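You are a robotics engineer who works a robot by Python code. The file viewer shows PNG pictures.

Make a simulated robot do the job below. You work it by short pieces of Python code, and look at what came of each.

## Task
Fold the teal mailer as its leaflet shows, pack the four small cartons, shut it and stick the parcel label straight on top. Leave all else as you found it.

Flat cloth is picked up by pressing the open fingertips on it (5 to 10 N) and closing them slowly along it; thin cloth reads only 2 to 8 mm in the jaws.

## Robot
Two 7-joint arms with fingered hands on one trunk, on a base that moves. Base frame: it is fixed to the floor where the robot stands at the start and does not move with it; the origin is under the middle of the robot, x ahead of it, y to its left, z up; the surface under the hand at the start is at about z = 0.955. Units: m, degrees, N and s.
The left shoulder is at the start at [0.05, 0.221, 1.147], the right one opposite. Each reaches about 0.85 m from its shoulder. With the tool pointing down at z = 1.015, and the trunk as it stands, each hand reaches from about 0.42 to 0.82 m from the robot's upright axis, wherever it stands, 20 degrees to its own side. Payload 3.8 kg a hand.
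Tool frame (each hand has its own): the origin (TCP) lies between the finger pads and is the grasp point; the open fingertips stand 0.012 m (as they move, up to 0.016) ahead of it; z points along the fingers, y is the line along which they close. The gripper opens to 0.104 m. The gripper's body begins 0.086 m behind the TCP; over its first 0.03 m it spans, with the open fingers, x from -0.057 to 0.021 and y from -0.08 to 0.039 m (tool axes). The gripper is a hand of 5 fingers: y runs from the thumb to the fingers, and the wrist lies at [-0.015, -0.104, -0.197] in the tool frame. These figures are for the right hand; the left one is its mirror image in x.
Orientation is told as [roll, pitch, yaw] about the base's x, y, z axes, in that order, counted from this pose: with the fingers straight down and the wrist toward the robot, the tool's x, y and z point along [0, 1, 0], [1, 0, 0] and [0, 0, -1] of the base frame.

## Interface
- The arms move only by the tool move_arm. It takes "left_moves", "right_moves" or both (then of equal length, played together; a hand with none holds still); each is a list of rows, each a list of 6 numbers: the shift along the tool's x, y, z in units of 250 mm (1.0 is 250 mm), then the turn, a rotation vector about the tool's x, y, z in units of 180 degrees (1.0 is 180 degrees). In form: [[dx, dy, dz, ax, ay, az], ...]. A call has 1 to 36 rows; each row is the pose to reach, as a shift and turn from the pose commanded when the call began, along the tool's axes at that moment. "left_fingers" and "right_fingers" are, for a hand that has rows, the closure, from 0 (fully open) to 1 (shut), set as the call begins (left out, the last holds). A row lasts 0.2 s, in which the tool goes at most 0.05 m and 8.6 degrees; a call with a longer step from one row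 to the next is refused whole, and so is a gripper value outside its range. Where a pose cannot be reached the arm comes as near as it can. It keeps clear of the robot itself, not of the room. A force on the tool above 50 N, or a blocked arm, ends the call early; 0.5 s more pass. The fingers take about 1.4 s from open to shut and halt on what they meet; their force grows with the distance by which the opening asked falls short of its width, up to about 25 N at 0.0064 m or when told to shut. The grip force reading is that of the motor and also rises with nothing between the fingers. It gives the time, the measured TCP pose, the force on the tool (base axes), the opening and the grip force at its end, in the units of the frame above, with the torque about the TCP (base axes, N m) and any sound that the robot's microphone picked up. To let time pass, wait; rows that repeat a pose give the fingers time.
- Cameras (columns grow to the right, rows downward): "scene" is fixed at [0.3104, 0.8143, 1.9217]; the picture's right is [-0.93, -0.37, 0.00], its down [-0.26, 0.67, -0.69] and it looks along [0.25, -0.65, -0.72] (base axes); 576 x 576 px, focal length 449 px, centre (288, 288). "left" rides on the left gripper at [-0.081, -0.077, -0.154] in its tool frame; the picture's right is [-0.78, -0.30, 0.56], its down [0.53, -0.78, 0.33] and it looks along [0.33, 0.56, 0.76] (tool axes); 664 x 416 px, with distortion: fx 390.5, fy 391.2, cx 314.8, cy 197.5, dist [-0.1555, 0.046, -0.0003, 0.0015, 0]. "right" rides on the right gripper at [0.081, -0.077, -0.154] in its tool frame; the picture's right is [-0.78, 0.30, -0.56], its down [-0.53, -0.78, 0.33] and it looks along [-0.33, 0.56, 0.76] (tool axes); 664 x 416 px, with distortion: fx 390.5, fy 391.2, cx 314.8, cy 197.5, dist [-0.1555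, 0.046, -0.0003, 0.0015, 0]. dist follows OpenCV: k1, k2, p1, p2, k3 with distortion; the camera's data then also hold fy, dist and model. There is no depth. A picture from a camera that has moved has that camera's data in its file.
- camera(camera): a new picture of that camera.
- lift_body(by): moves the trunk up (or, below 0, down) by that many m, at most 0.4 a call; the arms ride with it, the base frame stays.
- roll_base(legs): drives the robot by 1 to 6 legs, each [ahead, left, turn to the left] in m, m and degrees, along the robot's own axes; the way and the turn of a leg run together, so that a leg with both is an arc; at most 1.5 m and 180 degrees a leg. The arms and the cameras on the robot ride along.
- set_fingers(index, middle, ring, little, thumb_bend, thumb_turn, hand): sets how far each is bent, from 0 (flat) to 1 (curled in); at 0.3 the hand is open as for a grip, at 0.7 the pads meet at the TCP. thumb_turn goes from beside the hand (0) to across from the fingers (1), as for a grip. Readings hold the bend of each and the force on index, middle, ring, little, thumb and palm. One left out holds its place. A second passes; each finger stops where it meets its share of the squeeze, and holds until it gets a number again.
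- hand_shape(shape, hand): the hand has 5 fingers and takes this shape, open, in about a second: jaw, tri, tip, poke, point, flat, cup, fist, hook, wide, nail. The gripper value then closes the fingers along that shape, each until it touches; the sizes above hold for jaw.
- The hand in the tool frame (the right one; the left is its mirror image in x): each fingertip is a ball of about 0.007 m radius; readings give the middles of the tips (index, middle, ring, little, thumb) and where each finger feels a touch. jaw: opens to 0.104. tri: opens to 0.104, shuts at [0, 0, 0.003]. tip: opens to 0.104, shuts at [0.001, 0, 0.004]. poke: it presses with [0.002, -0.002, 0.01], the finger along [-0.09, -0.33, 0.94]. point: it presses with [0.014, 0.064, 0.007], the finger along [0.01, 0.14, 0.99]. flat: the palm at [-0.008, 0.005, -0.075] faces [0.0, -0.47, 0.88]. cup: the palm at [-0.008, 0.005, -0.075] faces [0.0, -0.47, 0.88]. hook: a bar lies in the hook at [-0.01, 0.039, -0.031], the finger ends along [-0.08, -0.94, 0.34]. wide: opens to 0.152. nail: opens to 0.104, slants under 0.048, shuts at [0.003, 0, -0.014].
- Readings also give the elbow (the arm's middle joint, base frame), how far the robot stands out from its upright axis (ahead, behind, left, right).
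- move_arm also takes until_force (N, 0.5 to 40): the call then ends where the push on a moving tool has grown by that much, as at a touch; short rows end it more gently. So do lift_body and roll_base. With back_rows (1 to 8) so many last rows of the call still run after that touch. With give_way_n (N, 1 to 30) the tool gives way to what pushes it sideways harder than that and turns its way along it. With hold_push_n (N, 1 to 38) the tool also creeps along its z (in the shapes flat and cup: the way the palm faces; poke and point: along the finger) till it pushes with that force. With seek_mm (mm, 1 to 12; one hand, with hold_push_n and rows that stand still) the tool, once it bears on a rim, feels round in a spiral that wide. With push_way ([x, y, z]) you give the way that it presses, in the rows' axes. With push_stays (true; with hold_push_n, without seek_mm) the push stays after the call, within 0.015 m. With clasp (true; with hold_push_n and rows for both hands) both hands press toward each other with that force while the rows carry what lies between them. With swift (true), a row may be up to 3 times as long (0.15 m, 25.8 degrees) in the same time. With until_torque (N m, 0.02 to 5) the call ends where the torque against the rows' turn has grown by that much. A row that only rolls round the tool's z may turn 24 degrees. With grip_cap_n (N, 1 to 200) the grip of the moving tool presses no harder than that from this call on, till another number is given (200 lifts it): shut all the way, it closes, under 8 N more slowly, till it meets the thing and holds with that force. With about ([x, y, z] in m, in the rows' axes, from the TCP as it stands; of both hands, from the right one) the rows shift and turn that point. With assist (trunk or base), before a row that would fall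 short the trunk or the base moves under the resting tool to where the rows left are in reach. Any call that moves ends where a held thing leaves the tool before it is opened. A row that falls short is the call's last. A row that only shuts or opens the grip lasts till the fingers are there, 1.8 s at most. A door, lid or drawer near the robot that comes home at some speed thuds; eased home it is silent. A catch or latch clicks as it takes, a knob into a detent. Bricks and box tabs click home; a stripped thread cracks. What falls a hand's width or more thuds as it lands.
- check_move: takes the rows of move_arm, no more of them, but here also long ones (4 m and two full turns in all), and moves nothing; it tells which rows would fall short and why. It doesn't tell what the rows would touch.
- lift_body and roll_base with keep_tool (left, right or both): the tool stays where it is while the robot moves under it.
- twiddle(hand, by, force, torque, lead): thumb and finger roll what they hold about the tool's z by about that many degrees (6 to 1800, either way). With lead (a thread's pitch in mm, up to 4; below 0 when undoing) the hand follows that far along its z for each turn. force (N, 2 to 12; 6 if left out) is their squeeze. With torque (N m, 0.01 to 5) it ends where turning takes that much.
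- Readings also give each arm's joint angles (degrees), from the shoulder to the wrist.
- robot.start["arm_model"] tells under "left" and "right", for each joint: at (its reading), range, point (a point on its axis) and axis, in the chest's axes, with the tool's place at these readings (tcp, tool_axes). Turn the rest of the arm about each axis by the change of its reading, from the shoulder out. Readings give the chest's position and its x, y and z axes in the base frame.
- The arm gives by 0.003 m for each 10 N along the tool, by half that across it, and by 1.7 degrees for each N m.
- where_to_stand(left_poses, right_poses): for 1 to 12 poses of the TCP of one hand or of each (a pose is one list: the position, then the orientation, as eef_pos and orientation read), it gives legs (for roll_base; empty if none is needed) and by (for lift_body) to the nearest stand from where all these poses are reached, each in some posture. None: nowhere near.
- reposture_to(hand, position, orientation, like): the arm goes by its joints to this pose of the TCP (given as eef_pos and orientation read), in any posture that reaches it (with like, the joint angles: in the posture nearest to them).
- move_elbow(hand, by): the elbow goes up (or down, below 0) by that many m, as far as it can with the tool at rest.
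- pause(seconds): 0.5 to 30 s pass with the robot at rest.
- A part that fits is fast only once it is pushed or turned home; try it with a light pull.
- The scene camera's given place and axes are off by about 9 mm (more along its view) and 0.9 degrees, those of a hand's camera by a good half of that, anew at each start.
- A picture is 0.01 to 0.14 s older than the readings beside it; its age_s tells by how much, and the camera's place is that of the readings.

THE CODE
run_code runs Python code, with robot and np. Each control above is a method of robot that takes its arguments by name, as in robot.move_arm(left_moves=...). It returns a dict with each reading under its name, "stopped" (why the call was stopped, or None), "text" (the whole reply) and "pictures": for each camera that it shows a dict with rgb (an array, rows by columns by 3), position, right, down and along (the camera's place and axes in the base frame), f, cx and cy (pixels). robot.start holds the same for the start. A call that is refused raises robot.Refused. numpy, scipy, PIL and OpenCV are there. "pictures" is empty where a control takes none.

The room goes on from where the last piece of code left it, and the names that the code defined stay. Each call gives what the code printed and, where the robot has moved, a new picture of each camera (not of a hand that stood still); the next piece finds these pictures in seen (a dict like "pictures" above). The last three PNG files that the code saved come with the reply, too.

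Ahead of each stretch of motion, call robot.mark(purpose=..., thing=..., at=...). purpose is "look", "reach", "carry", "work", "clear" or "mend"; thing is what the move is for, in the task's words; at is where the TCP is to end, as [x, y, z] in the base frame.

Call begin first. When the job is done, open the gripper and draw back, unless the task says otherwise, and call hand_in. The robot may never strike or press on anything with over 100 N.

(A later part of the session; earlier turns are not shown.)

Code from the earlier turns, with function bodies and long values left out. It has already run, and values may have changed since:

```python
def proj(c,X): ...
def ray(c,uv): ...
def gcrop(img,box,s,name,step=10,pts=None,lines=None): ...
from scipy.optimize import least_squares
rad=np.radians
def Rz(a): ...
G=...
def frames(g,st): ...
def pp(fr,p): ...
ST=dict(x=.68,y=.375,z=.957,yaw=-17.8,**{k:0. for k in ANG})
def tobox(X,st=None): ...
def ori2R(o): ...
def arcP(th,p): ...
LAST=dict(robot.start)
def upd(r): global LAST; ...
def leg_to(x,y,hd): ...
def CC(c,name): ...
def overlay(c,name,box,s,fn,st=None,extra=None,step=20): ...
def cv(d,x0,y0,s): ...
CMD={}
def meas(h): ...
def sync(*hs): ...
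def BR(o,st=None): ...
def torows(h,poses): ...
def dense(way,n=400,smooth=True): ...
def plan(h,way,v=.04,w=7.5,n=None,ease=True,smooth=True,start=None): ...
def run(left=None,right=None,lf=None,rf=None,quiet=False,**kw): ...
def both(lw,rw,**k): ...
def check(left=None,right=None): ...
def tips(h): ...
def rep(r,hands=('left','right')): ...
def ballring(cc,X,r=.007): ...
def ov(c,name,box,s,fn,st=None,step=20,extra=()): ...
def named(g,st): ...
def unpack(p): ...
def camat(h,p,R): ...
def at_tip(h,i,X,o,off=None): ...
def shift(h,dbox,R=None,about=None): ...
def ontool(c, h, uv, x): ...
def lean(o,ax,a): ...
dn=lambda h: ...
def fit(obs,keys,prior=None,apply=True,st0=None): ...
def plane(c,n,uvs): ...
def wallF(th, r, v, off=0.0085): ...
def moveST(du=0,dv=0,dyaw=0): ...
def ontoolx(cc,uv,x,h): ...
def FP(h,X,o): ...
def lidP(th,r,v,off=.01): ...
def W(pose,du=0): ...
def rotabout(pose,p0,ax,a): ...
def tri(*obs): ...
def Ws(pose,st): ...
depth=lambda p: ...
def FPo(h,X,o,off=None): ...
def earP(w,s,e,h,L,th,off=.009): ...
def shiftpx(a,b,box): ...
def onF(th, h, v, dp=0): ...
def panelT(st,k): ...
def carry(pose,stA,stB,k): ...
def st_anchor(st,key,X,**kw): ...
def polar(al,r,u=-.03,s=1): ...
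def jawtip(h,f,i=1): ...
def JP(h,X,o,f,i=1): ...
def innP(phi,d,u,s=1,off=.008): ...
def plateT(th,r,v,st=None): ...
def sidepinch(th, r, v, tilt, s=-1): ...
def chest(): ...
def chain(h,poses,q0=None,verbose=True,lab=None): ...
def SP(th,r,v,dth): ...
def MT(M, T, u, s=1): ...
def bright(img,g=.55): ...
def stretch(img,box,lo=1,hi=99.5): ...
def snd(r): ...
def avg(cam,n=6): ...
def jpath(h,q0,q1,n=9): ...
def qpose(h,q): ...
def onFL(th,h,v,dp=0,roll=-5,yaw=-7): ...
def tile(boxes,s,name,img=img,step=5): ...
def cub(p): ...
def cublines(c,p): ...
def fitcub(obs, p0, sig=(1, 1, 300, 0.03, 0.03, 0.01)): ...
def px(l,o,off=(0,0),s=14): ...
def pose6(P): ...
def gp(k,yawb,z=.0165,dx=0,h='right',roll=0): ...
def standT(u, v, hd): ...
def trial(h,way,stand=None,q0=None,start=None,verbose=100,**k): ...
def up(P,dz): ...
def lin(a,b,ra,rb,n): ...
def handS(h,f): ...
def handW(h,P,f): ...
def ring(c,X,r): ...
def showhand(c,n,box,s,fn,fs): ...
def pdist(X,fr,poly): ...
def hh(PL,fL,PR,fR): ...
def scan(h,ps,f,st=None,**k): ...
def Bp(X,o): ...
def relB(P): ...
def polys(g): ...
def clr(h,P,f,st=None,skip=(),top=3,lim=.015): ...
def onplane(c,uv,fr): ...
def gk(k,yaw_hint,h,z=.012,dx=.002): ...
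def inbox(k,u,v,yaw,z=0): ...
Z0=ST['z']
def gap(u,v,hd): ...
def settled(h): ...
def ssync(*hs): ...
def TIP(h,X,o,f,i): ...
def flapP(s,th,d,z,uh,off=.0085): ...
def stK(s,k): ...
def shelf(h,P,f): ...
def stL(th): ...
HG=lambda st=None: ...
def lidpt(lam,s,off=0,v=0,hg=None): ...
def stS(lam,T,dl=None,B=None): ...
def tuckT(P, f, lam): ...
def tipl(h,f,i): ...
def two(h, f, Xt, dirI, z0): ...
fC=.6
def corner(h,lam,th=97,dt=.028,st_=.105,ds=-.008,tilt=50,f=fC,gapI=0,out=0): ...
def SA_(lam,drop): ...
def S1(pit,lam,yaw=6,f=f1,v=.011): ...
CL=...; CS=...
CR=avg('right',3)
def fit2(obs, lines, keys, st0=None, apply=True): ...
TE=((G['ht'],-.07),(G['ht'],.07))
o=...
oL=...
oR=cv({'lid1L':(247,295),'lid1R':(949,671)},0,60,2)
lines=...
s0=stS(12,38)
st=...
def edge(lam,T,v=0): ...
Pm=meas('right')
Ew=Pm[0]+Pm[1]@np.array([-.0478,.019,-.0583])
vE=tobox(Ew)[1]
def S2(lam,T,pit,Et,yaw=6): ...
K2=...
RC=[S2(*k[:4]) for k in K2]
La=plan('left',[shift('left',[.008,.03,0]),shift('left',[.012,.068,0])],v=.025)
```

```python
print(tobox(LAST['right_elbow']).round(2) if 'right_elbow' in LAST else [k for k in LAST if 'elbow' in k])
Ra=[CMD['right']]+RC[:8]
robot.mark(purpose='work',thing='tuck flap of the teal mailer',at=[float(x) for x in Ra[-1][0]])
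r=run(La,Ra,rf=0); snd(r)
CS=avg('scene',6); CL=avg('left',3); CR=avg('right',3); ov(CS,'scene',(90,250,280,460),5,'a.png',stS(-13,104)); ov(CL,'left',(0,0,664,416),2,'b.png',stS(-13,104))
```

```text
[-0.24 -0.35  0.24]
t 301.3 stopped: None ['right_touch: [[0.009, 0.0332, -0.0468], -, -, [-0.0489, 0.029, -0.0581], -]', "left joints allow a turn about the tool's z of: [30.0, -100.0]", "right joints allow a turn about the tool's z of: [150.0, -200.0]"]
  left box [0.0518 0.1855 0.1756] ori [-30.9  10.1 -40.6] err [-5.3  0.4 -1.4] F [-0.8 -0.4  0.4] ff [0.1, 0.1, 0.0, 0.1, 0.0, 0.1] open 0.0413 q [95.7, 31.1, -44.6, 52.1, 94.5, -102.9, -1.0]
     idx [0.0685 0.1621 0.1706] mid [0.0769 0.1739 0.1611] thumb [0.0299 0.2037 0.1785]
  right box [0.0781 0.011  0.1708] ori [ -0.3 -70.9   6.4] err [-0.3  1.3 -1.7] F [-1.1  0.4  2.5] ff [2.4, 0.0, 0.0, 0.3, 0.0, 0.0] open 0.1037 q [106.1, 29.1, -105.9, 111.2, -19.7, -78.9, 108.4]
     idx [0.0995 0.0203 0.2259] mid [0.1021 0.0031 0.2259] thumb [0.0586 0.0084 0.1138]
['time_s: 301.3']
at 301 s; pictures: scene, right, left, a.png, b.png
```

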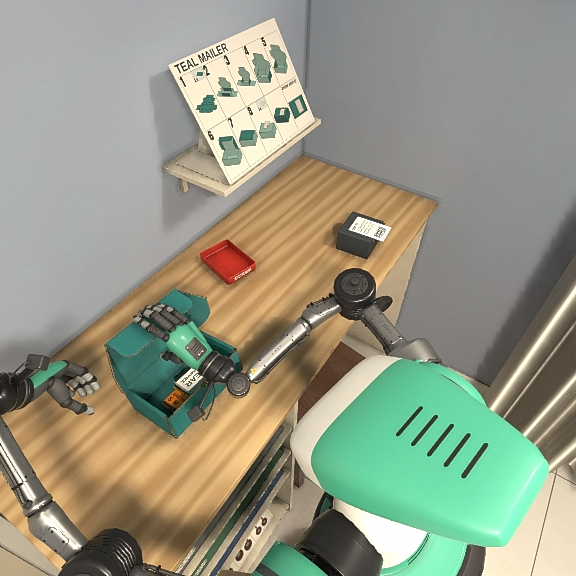

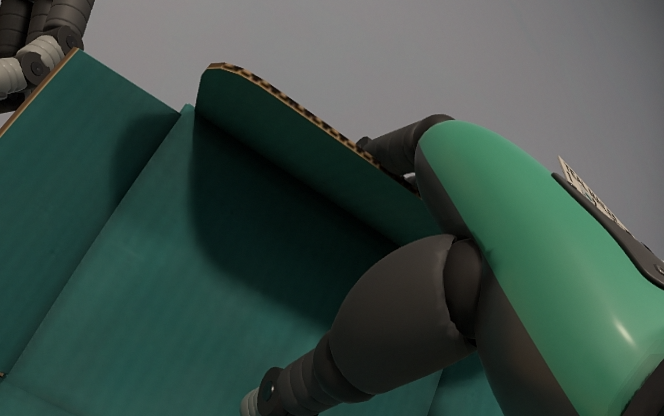

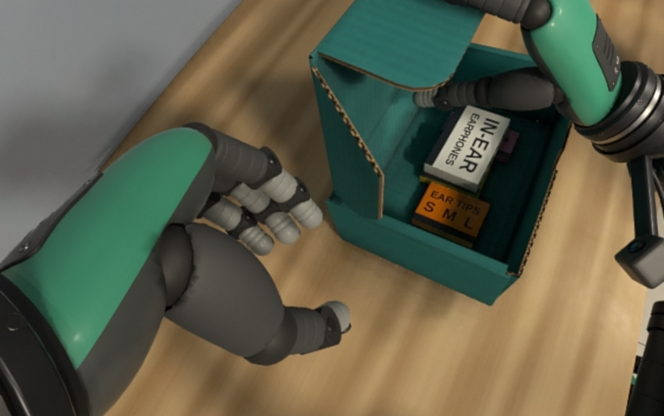

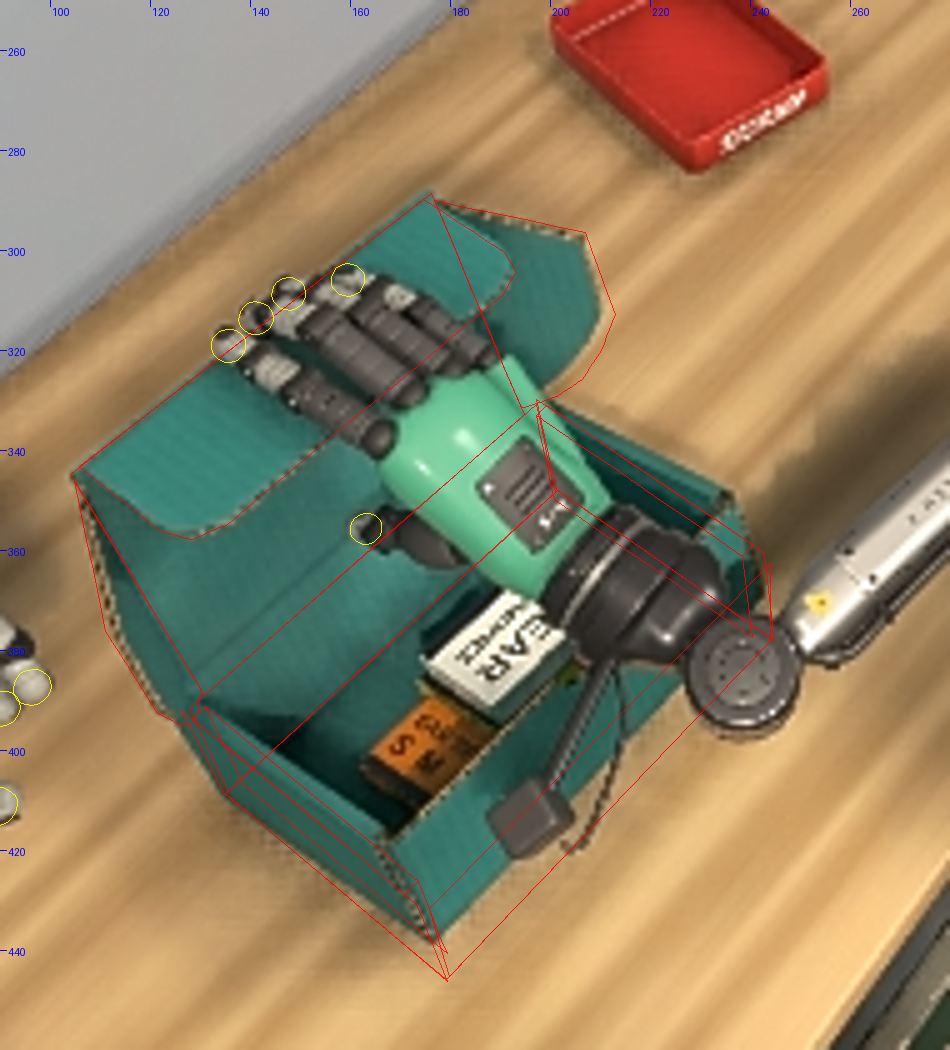

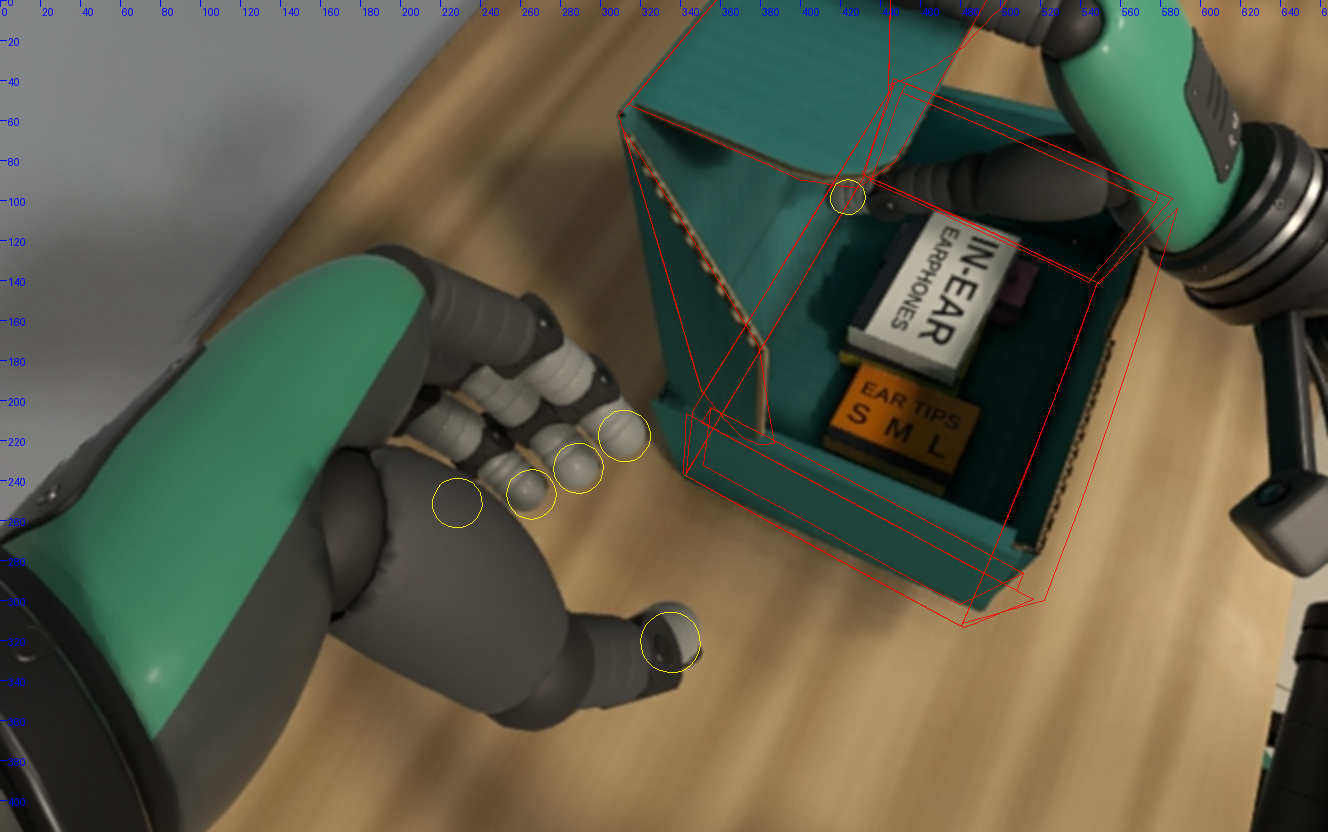

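```python
o=cv({'d1R':(587,235),'baseFL':(437,943),'baseBL':(224,795),'lid1L':(73,474),'lid1R':(432,195),'topFL':(385,840),'outFR':(725,490)},90,250,5)
oL=cv({'d1L':(766,348),'d2L':(764,434),'baseFL':(980,611),'outFL':(1016,551),'topFL':(1040,550),'lid1L':(620,108),'outBL':(652,402),'baseBL':(686,476)},0,0,2)
oR=cv({'lid1L':(187,104),'d1L':(75,49)},0,0,1)
lines=[('right',CR,'T',TE,[(250,76),(300,108),(360,152)])]
s0=stS(0,100); s0['pitch']=10
st=fit2([('scene',CS,o),('left',CL,oL),('right',CR,oR)],lines,['x','y','z','yaw','roll','pitch','B','lid','dR','dL','T'],st0=s0,apply=False)
N=named(G,st); print('rear foot',tobox([N['baseBL'],N['baseBR']]).round(4))
x0,y0,h0=LAST['robot x, y, heading']; print(tobox([x0,y0,0]),h0-ST['yaw'])
q0=np.array([96.7,25.9,-65.1,36.1,118.4,-71.4,1.4])
for kw in [dict(dt=.028,tilt=40),dict(dt=.036,tilt=40),dict(dt=.036,tilt=30),dict(dt=.036,tilt=40,f=.64),dict(dt=.04,tilt=35,f=.62)]:
    for lam in (0,8):
        P=corner('right',lam,57,out=.015,st_=.11,**kw); w,qs=chain('right',[P]*3,q0=q0,verbose=0); Pl=corner('left',lam,57,out=.015,st_=.11,**kw); wl,ql=chain('left',[Pl]*3,verbose=0)
        print(kw,lam,relB(P)[1].round(0),'R %.4f'%w,qs[-1].round(0),'L %.4f'%wl,ql[-1][3].round(0),clr('right',corner('right',lam,97,st_=.11,**kw),kw.get('f',fC),stS(lam,50,97),skip=(('dR','tip4'),('lid','tip0')),lim=.004))
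```

```text
fit rms 0.67 {'x': '0.7191+-0.0009', 'y': '0.3752+-0.0007', 'z': '0.9735+-0.0011', 'yaw': '-15.0+-0.3', 'roll': '0.3+-0.3', 'pitch': '12.9+-0.5', 'B': '90.0+-1.3', 'lid': '7.3+-2.0', 'dR': '54.8+-1.9', 'dL': '60.6+-0.8', 'T': '95.6+-0.7'}
rear foot [[ 7.340e-02  1.105e-01  1.000e-04]
 [ 7.570e-02 -1.095e-01 -9.000e-04]]
[-0.53664707  0.01126553 -0.9572819 ] -1.3159677863256078
{'dt': 0.028, 'tilt': 40} 0 [30. 10. 43.] R 0.0000 [109.  13. -61.  23. 102. -99. -14.] L 0.0000 36.0 [('dR:th', 2)]
{'dt': 0.028, 'tilt': 40} 8 [27.  5. 43.] R 0.0000 [103.  27. -62.  51. 107. -91.  -5.] L 0.0000 57.0 [('dR:th', 3)]
{'dt': 0.036, 'tilt': 40} 0 [35. 11. 32.] R 0.0000 [103.  26. -62.  45. 106. -92.   6.] L 0.0000 52.0 [('dR:th', 3)]
{'dt': 0.036, 'tilt': 40} 8 [33.  4. 31.] R 0.0000 [ 99.  35. -59.  63. 106. -84.  10.] L 0.0000 68.0 [('dR:th', 4)]
{'dt': 0.036, 'tilt': 30} 0 [25. 10. 31.] R 0.0000 [106.  28. -67.  52. 103. -89.   6.] L 0.0000 57.0 [('dR:th', 2)]
{'dt': 0.036, 'tilt': 30} 8 [23.  3. 31.] R 0.0000 [102.  37. -64.  68. 102. -82.  10.] L 0.0000 72.0 [('dR:th', 3)]
{'dt': 0.036, 'tilt': 40, 'f': 0.64} 0 [37. 12. 25.] R 0.0000 [102.  30. -62.  52. 105. -88.  16.] L 0.0000 59.0 [('lid:tip1', 4), ('dR:th', 4)]
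{'dt': 0.036, 'tilt': 40, 'f': 0.64} 8 [35.  5. 25.] R 0.0000 [ 97.  39. -59.  68. 104. -81.  18.] L 0.0000 73.0 [('lid:tip1', 4)]
{'dt': 0.04, 'tilt': 35, 'f': 0.62} 0 [33. 11. 20.] R 0.0000 [103.  34. -64.  60. 103. -85.  21.] L 0.0000 65.0 [('lid:tip1', 3), ('dR:th', 4)]
{'dt': 0.04, 'tilt': 35, 'f': 0.62} 8 [31.  4. 20.] R 0.0000 [ 99.  42. -62.  75. 101. -77.  24.] L 0.0000 79.0 [('lid:tip1', 3), ('dR:th', 4)]
at 301 s; pictures: none, as the robot has not moved
```

```python
ST.update(yaw=-15.3,lid=4,T=46,dR=56,dL=59)
CK=dict(dt=.036,tilt=36,st_=.11)
pb,ob=relB(CMD['right'])
R1=plan('right',[Bp(pb+[-.006,0,.022],(0,-70,6)),Bp(pb+[-.016,0,.05],(0,-66,6))],v=.011,ease=False)
preCR=corner('right',2,57,out=.022,**CK); preCR=(preCR[0]+Rz(ST['yaw'])@[.004,0,0],preCR[1]); print(relB(preCR))
Rw=[Bp([.045,-.01,.25],(0,-50,8)),Bp([.05,-.07,.265],(8,-28,14)),Bp([.065,-.135,.245],(20,-8,22)),preCR]
R2=plan('right',Rw,start=R1[-1],v=.035,w=8); Ra=R1+R2; print(len(R1),len(R2))
for lam in (-2,8):
    print('lam',lam); scan('right',R2,0,stS(lam,46),lim=.008)
print(clr('right',preCR,fC,stS(-2,46),lim=.02),clr('right',preCR,fC,stS(8,46),lim=.02))
w,qs=chain('right',Ra,verbose=4); check(None,Ra); print(min(shelf('right',P,0) for P in Ra))
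```

```text
(array([ 0.07385571, -0.13446685,  0.18181242]), array([30.40339817,  8.72078016, 31.49125268]))
5 13
lam -2
lam 8
    right 0 [0.057 0.006 0.23 ] [('T:palm', 3)]
    right 3 [ 0.044 -0.029  0.258] [('T:th', 8)]
    right 4 [ 0.046 -0.049  0.263] [('T:th', 2)]
    right 5 [ 0.05  -0.068  0.265] [('T:th', -2)]
    right 6 [ 0.054 -0.09   0.263] [('T:th', 7)]
[('dR:tip0', 14), ('lid:tip0', 14), ('dR:tip4', 16)] []
   0 err 0.000 0.0 [ 93.  31. -90. 112. -24. -74.  96.] elbow [-0.23 -0.34  0.16] wrist [-0.14 -0.03  0.15]
   4 err 0.000 0.0 [ 76.  27. -65. 116. -19. -71.  72.] elbow [-0.24 -0.33  0.1 ] wrist [-0.16 -0.03  0.21]
   8 err 0.000 0.0 [ 88.  32. -52. 114.  28. -77.  54.] elbow [-0.24 -0.35  0.16] wrist [-0.16 -0.09  0.34]
   12 err 0.000 0.0 [100.  42. -54.  90.  79. -73.  30.] elbow [-0.27 -0.39  0.21] wrist [-0.07 -0.22  0.41]
   16 err 0.000 0.0 [103.  31. -61.  55. 102. -88.   8.] elbow [-0.24 -0.34  0.22] wrist [ 0.05 -0.27  0.37]
   17 err 0.000 0.0 [103.  28. -62.  49. 103. -90.   5.] elbow [-0.23 -0.33  0.22] wrist [ 0.07 -0.27  0.36]
check: every row is in reach
right fingertips at the last pose, as now bent (base frame): [[0.807, 0.251, 1.13], [0.81, 0.237, 1.12], [0.815, 0.221, 1.115], [0.82, 0.199, 1.125], [0.696, 0.212, 1.146]]
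0.07793786085464419
at 301 s; pictures: scene
```

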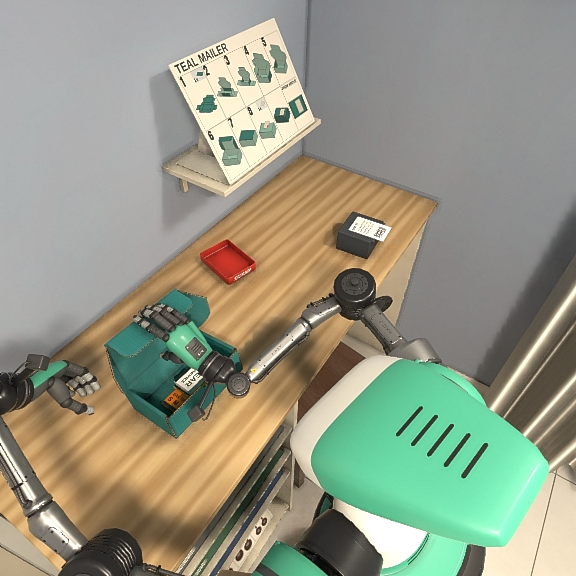

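```python
Rw=[Bp([.032,-.01,.25],(0,-52,8)),Bp([.028,-.07,.262],(8,-32,14)),Bp([.048,-.14,.245],(20,-10,22)),Bp([.068,-.16,.215],(27,2,28))]
R2=plan('right',Rw,start=R1[-1],v=.035,w=8); Ra=R1+R2
for lam in (-2,8): scan('right',R2,0,stS(lam,46),lim=.008)
robot.mark(purpose='clear',thing='tuck flap of the teal mailer',at=[float(x) for x in Ra[-1][0]])
r=run(None,Ra); snd(r)
CS=avg('scene',8); CL=avg('left',3); CR=avg('right',3); ov(CS,'scene',(90,270,260,460),6,'a.png'); ov(CL,'left',(0,0,664,416),2,'b.png'); ov(CR,'right',(0,0,664,416),2,'c.png')
```

```text
right 0 [0.052 0.005 0.232] [('T:palm', 7)]
t 305.9 stopped: None ["right joints allow a turn about the tool's z of: [90.0, -40.0]"]
  right box [ 0.069  -0.158   0.2147] ori [27.3  2.  27.9] err [ 1.   2.  -0.3] F [0.6 0.3 1.4] ff [0.0, 0.1, 0.0, 0.1, 0.0, 0.1] open 0.1038 q [114.4, 38.9, -81.5, 60.3, 118.3, -78.0, 5.2]
     idx [ 0.1171 -0.1254  0.2123] mid [ 0.125  -0.137   0.2045] thumb [ 0.0154 -0.1857  0.2153]
['time_s: 305.9']
at 306 s; pictures: scene, right, a.png, b.png, c.png
```

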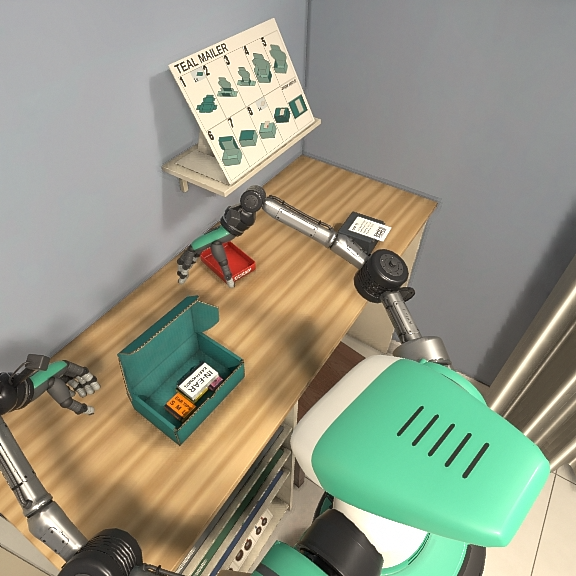

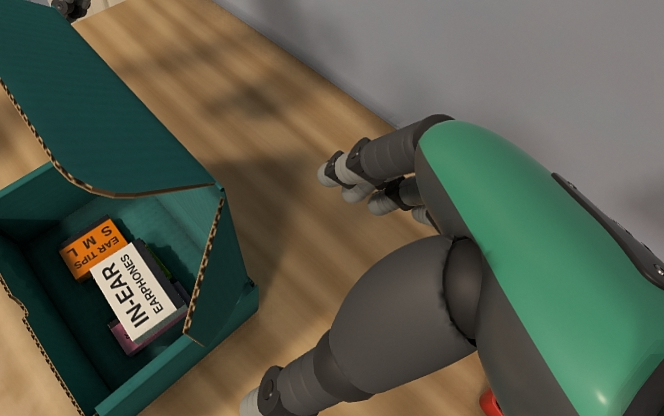

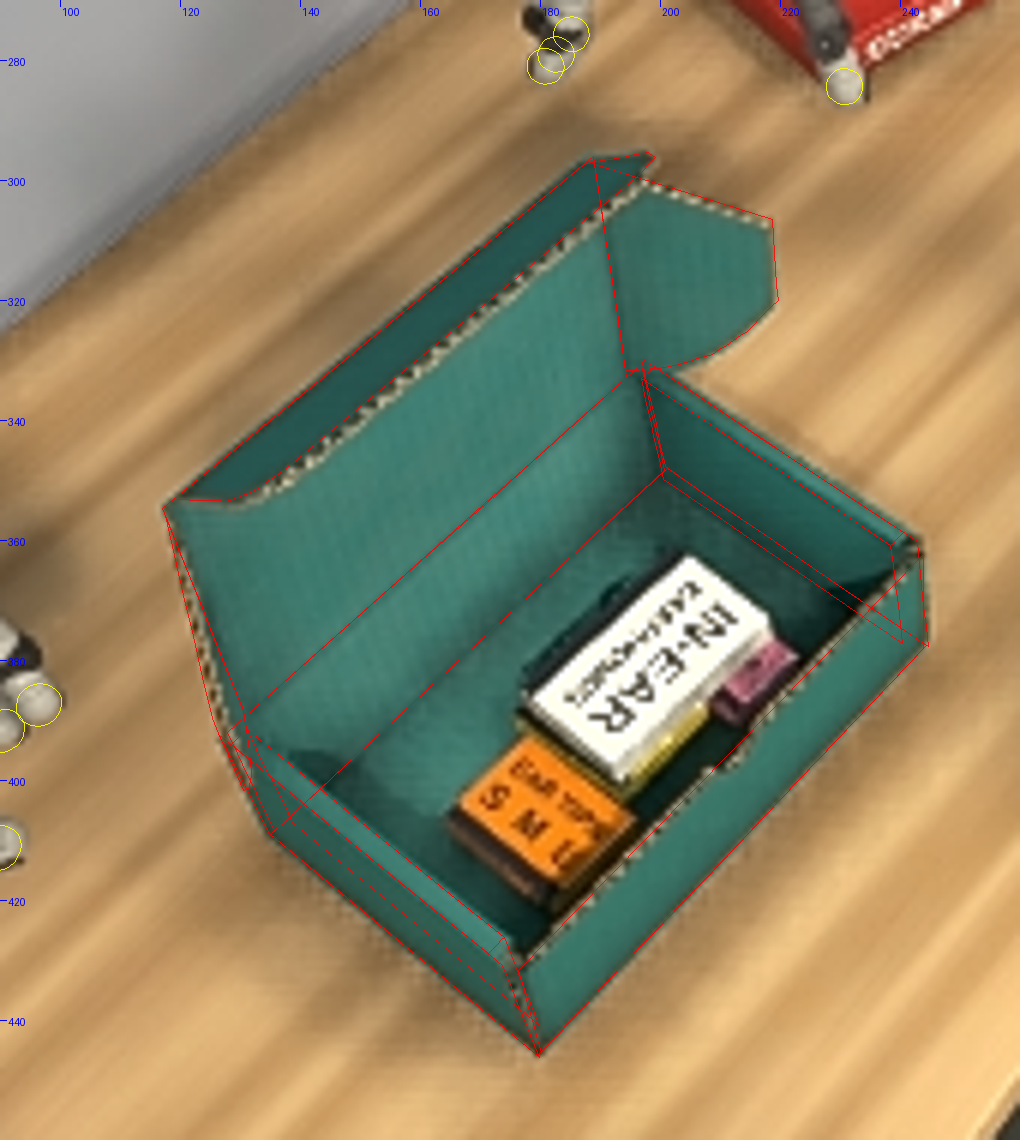

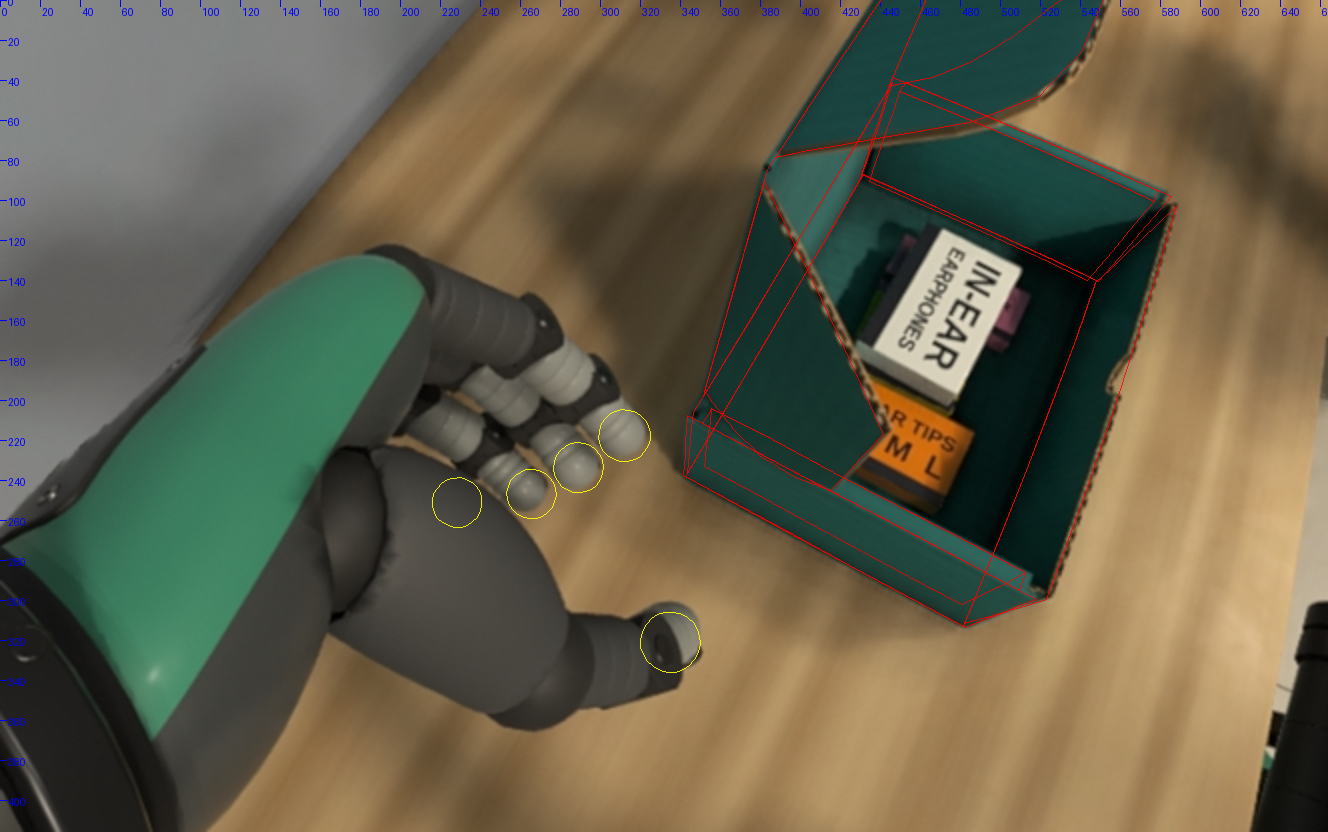

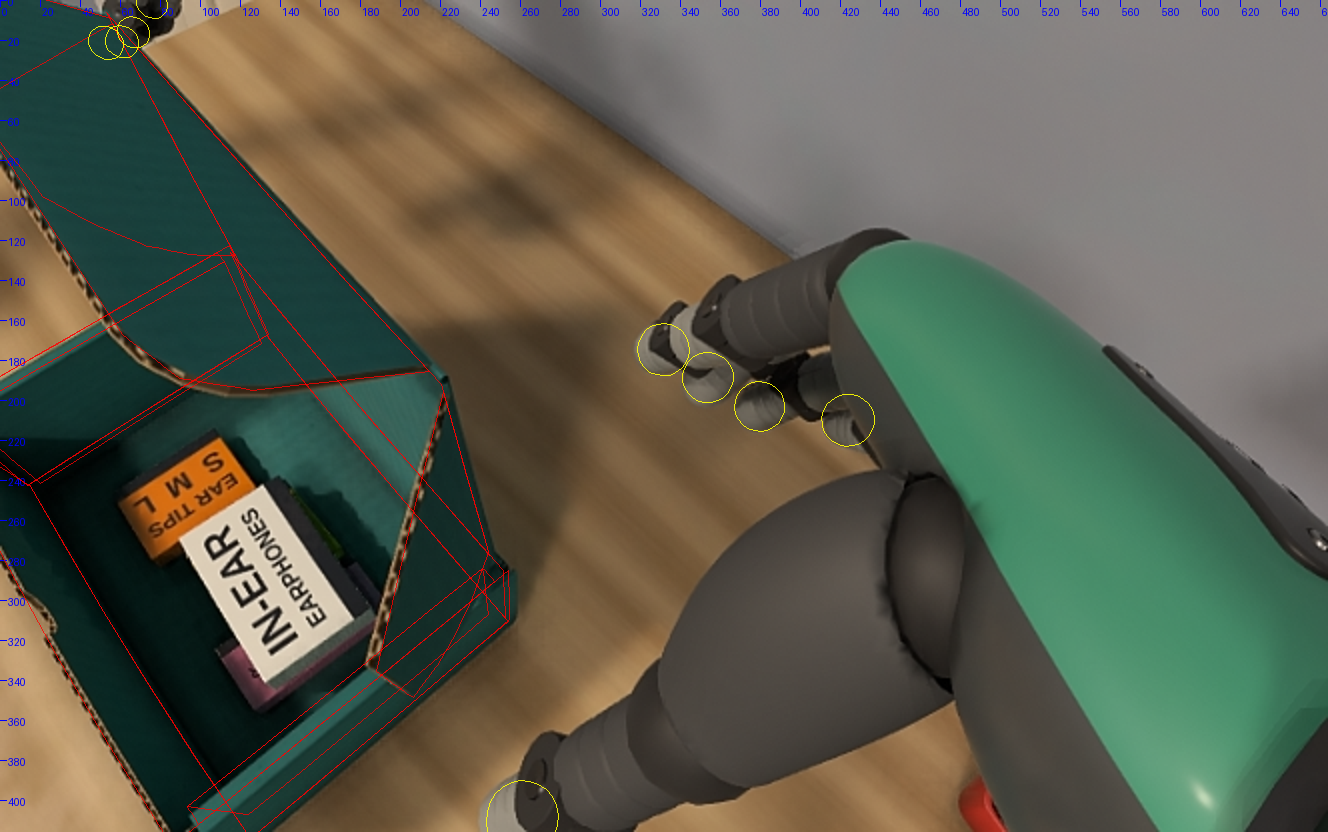

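```python
ST['T']=47.5; ssync()
def CP(h,lam,th=97,out=0,back=0,ds=0):
    k=dict(CK); k['st_']+=ds; P=corner(h,lam,th,out=out,**k); return (P[0]+Rz(ST['yaw'])@np.array([back,0,0]),P[1])
way=lambda h:[CP(h,4,58,out=.016,back=.003),CP(h,4,60,out=.002)]
La,Ra=both(way('left'),way('right'),v=.018,w=6)
SQ=[(4.5,70,0),(5,80,-.0005),(6,89,-.001),(7,95,-.0015),(8,97,-.002)]
Ls=[CP('left',l,t,ds=d) for l,t,d in SQ]; Rs=[CP('right',l,t,ds=d) for l,t,d in SQ]
print(len(La)); scan('left',La,fC,lim=.006); scan('right',Ra,[min(fC,.11*(i+1)) for i in range(len(Ra))],lim=.006)
for (l,t,d),P in zip(SQ,Rs): print(l,t,tobox(P[0]).round(4),clr('right',P,fC,stS(l,47,t),lim=.005))
t=check(La+Ls,Ra+Rs)
if 'every row' in t:
    robot.mark(purpose='reach',thing='dust flaps of the teal mailer',at=[float(x) for x in Ra[-1][0]])
    r=run(La,Ra,rf=fC); snd(r)
```

```text
left settled-CMD [-2.7  0.1  0.1] meas-CMD [-5.2  0.3 -1.7]
right settled-CMD [-0.2  2.7  0.3] meas-CMD [ 1.   2.  -0.3]
6
    left 5 [0.065 0.113 0.181] [('dL:tip4', 1), ('dL:th', 5)]
    right 4 [ 0.066 -0.119  0.181] [('dR:tip4', 5)]
    right 5 [ 0.065 -0.113  0.181] [('dR:tip4', -1), ('dR:th', 3)]
4.5 70 [ 0.0599 -0.106   0.1811] [('dR:tip4', 0), ('dR:th', 4)]
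5 80 [ 0.0559 -0.1004  0.1802] [('dR:tip4', 0), ('lid:tip0', 3), ('dR:th', 4)]
6 89 [ 0.0523 -0.0949  0.1791] [('dR:tip4', 0), ('lid:tip0', 1), ('dR:th', 3)]
7 95 [ 0.0498 -0.0911  0.1781] [('dR:tip4', 0), ('lid:tip0', 0), ('dR:th', 3)]
8 97 [ 0.0479 -0.0898  0.1772] [('lid:tip0', 0), ('dR:tip4', 0), ('dR:th', 3)]
check: every row is in reach
left fingertips at the last pose, as now bent (base frame): [[0.8, 0.424, 1.131], [0.811, 0.435, 1.123], [0.822, 0.445, 1.117], [0.839, 0.458, 1.121], [0.766, 0.469, 1.132]]
right fingertips at the last pose, as now bent (base frame): [[0.793, 0.298, 1.13], [0.797, 0.284, 1.121], [0.803, 0.268, 1.116], [0.807, 0.246, 1.126], [0.681, 0.26, 1.135]]
t 308.2 stopped: None ["left joints allow a turn about the tool's z of: [50.0, -90.0]", "right joints allow a turn about the tool's z of: [90.0, -40.0]"]
  left box [0.0624 0.1122 0.1791] ori [-29.6   7.2 -31.3] err [-2.4 -0.9 -2.4] F [0.8 0.3 0.3] ff [0.0, 0.1, 0.0, 0.0, 0.1, 0.0] open 0.0413 q [92.3, 30.3, -46.2, 65.2, 90.5, -91.5, 15.5]
     idx [0.0829 0.0916 0.1753] mid [0.0898 0.1045 0.1661] thumb [0.0378 0.1266 0.1805]
  right box [ 0.0654 -0.1125  0.1794] ori [29.9  6.8 31.7] err [ 0.6  0.6 -2.1] F [-0.2  0.6 -0.3] ff [0.1, 0.0, 0.0, 0.0, 0.0, 0.1] open 0.0404 q [110.5, 32.9, -81.2, 57.7, 118.9, -79.1, 5.9]
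     idx [ 0.0851 -0.0917  0.1762] mid [ 0.0925 -0.1058  0.167 ] thumb [ 0.0394 -0.1261  0.1802]
['time_s: 308.2']
at 308 s; pictures: scene, right, left
```

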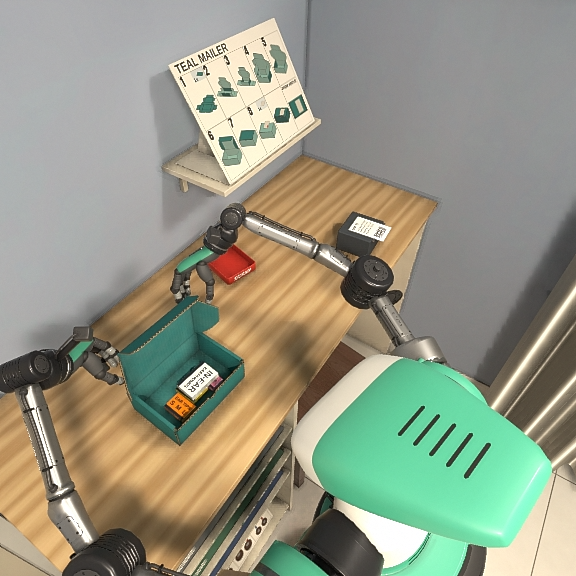

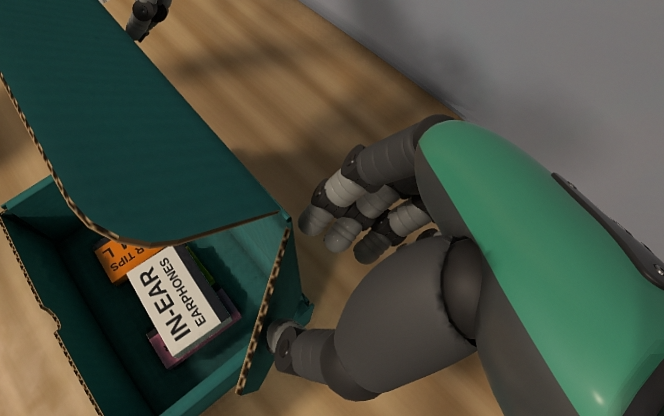

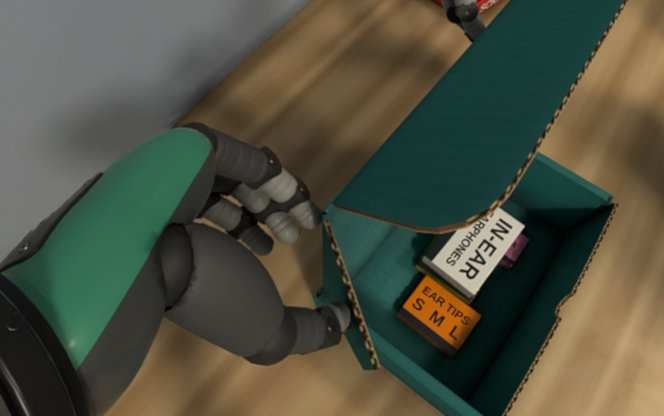

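```python
ssync()
SQ=[(4.5,70,0),(5,80,-.0005),(6,89,-.001),(7.5,95,-.0015),(11,97,-.002),(15,97,-.0025)]
Ls=[CP('left',l,t,ds=d) for l,t,d in SQ]; Rs=[CP('right',l,t,ds=d) for l,t,d in SQ]
robot.mark(purpose='work',thing='dust flaps of the teal mailer',at=[float(x) for x in Rs[-1][0]])
r=run(Ls,Rs); snd(r)
CS=avg('scene',6); CL=avg('left',3); CR=avg('right',3); s_=stS(15,47.5,97); ov(CS,'scene',(90,270,260,460),6,'a.png',s_); ov(CL,'left',(200,0,664,416),2,'b.png',s_); ov(CR,'right',(0,0,464,416),2,'c.png',s_)
```

```text
left settled-CMD [-1.   0.5  0.2] meas-CMD [-2.4 -0.9 -2.4]
right settled-CMD [ 1.6  0.  -0.5] meas-CMD [ 0.6  0.6 -2.1]
t 309.9 stopped: None ['left_touch: [-, -, -, -, [-0.004, -0.0238, 0.005]]', 'right_touch: [-, -, -, -, [0.0057, -0.0238, 0.0059]]', "left joints allow a turn about the tool's z of: [80.0, -120.0]", "right joints allow a turn about the tool's z of: [120.0, -70.0]"]
  left box [0.0365 0.0898 0.1718] ori [-26.9  -1.8 -31.1] err [ 0.6 -0.  -0.8] F [0.1 2.3 1.5] ff [0.0, 0.0, 0.0, 0.1, 1.7, 0.0] open 0.0422 q [86.0, 38.0, -45.2, 85.3, 89.6, -81.5, 21.8]
     idx [0.0572 0.0693 0.1722] mid [0.0656 0.0818 0.1636] thumb [0.0111 0.1036 0.1683]
  right box [ 0.0335 -0.09    0.1735] ori [27.  -2.2 31.2] err [-2.3 -0.2  0.9] F [ 0.6 -1.5  1.1] ff [0.0, 0.0, 0.0, 0.1, 1.6, 0.1] open 0.0398 q [111.2, 44.4, -83.2, 81.4, 116.5, -64.5, 12.6]
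     idx [ 0.0536 -0.0693  0.1743] mid [ 0.0623 -0.0831  0.1659] thumb [ 0.0091 -0.1032  0.1705]
['time_s: 309.9']
at 310 s; pictures: scene, right, left, a.png, b.png, c.png
```

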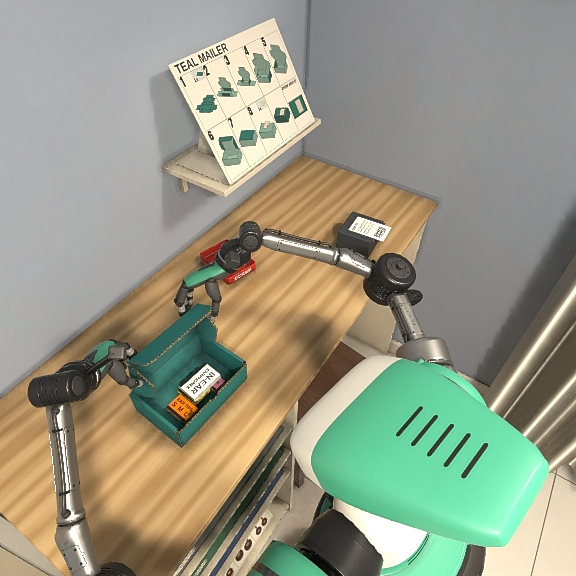

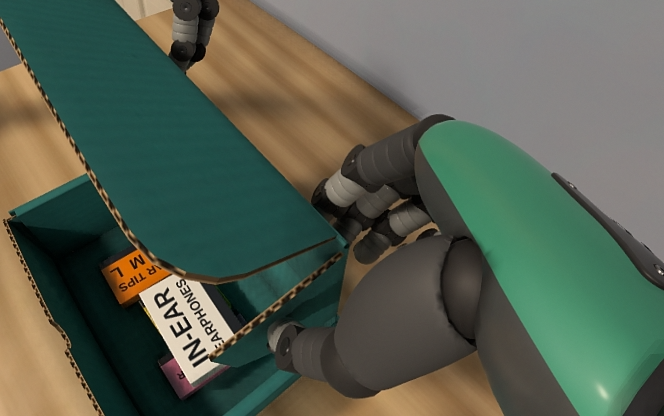

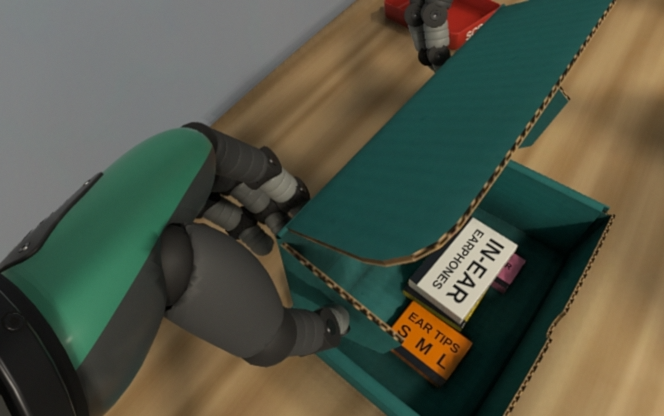

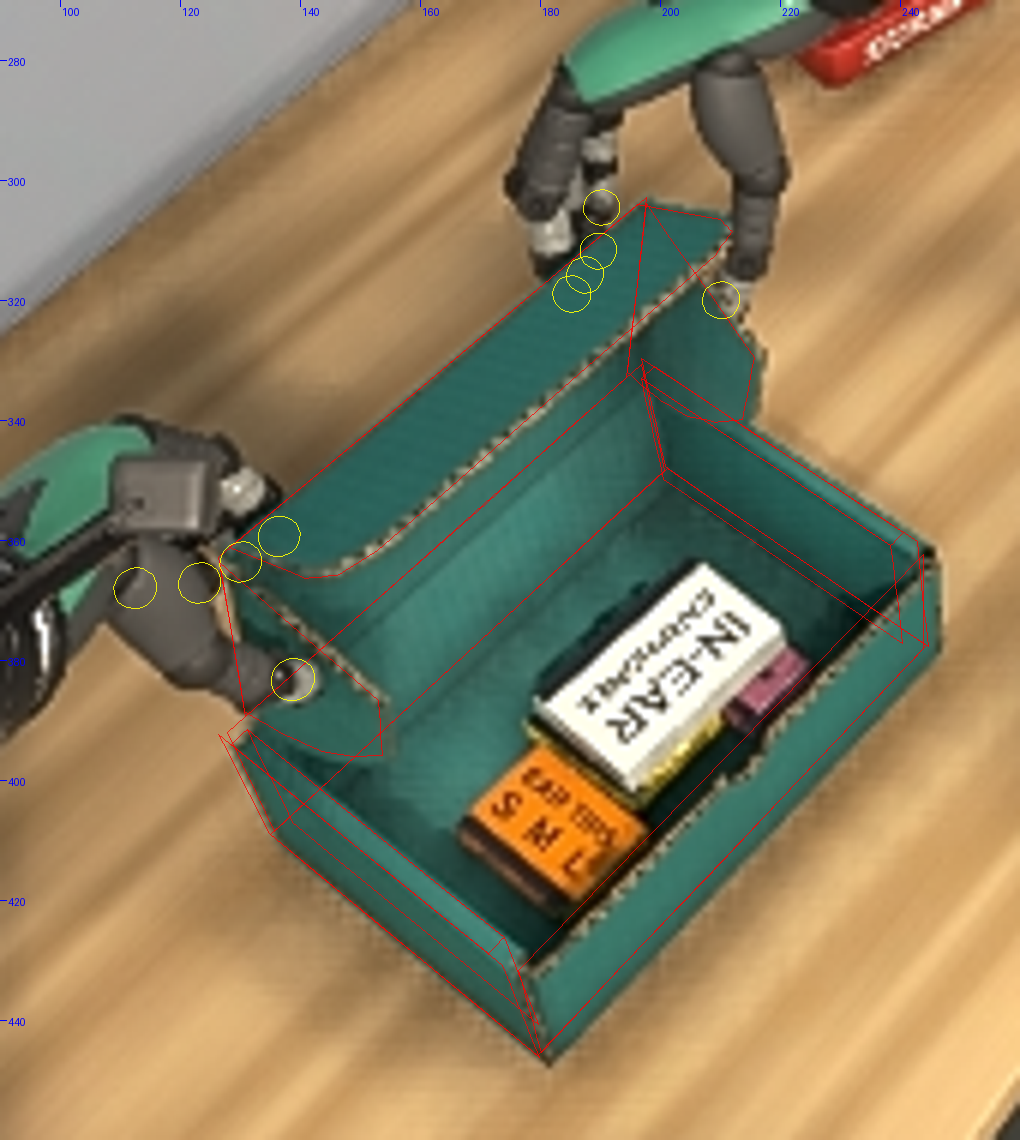

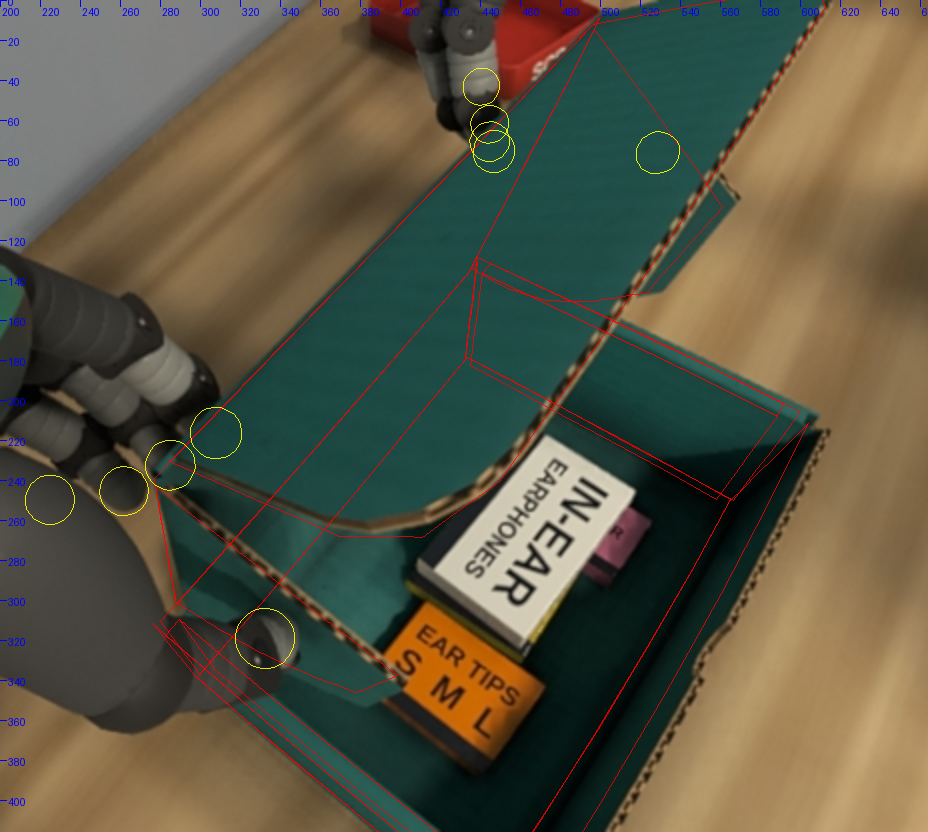

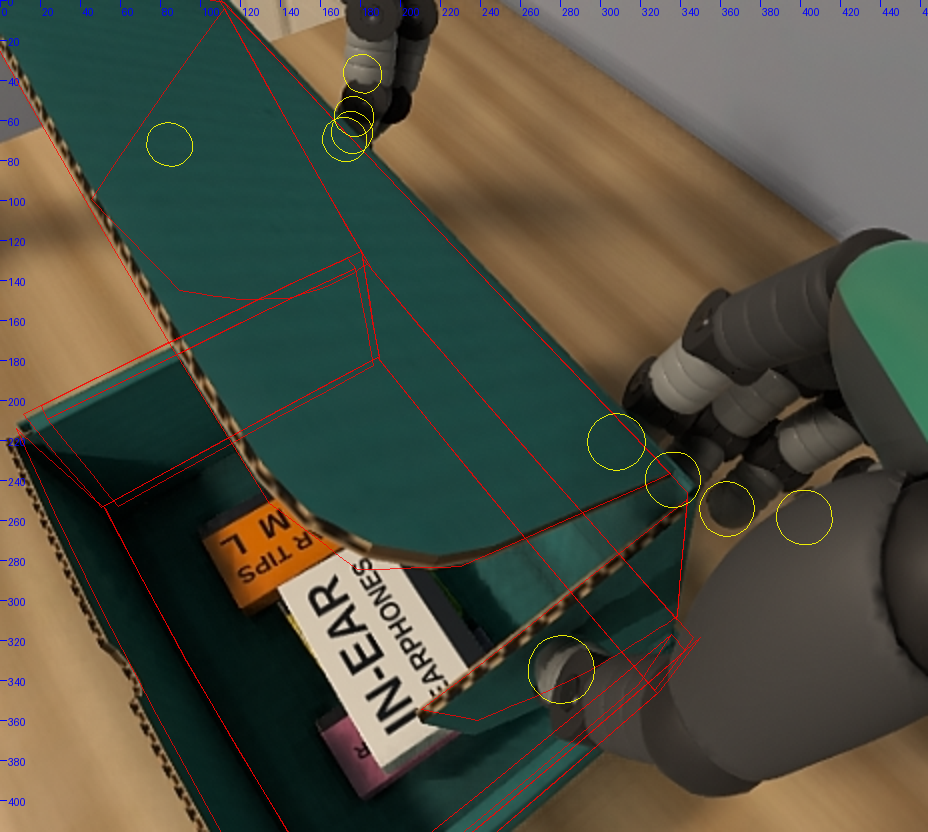

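```python
o=cv({'baseFL':(549,1064),'baseFR':(941,650),'topFR':(938,562),'d1L':(388,703),'d1R':(765,355),'baseBL':(280,843)},90,270,6)
oL=cv({'topFR':(827,431),'d1R':(739,197),'d2R':(658,292),'d1L':(402,686),'d2L':(366,706),'lid1L':(156,468)},200,0,2)
oR=cv({'d1R':(422,712),'d2R':(474,734),'lid1R':(693,483),'topFL':(8,440)},0,0,2)
fit2([('scene',CS,o),('left',CL,oL),('right',CR,oR)],[],['x','y','yaw','B','lid','dR','dL','F'],st0=stS(13,47.5,97))
lam0=ST['lid']+ST['B']-90; print('lam',lam0,relB(CMD['left'])[0],relB(CP('left',lam0,ds=-.0025))[0],relB(CMD['right'])[0],relB(CP('right',lam0,ds=-.0025))[0])
LM=[17,23,29,35,41,47,52,56,58]
Ls=[CP('left',l,97,ds=-.003) for l in LM]; Rs=[CP('right',l,97,ds=-.003) for l in LM]
for l,P in zip(LM[::2],Rs[::2]): print(l,relB(P)[0].round(4),clr('right',P,fC,stS(l,47,97),lim=.012,skip=('dR','lid')))
check(Ls,Rs)
```

```text
fit rms 0.88 {'x': '0.7114+-0.0009', 'y': '0.3769+-0.0005', 'yaw': '-15.1+-0.2', 'B': '90.3+-0.9', 'lid': '12.3+-1.2', 'dR': '96.1+-0.6', 'dL': '95.2+-0.6', 'F': '85.1+-0.9'}
lam 12.593005371813405 [0.04173265 0.09039156 0.17260564] [0.0396624  0.08982467 0.17416466] [ 0.04107839 -0.08927539  0.17260564] [ 0.0396624  -0.08982467  0.17416466]
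17 [ 0.0323 -0.0898  0.1707] []
29 [ 0.0134 -0.0899  0.1598] []
41 [-0.0027 -0.0899  0.1452] []
52 [-0.0146 -0.0899  0.1292] []
58 [-0.0196 -0.0899  0.1196] []
check: every row is in reach
left fingertips at the last pose, as now bent (base frame): [[0.724, 0.443, 1.09], [0.739, 0.451, 1.088], [0.753, 0.459, 1.088], [0.766, 0.473, 1.096], [0.703, 0.484, 1.056]]
right fingertips at the last pose, as now bent (base frame): [[0.686, 0.311, 1.091], [0.695, 0.297, 1.088], [0.702, 0.282, 1.088], [0.707, 0.264, 1.096], [0.648, 0.286, 1.058]]
at 310 s; pictures: scene
```

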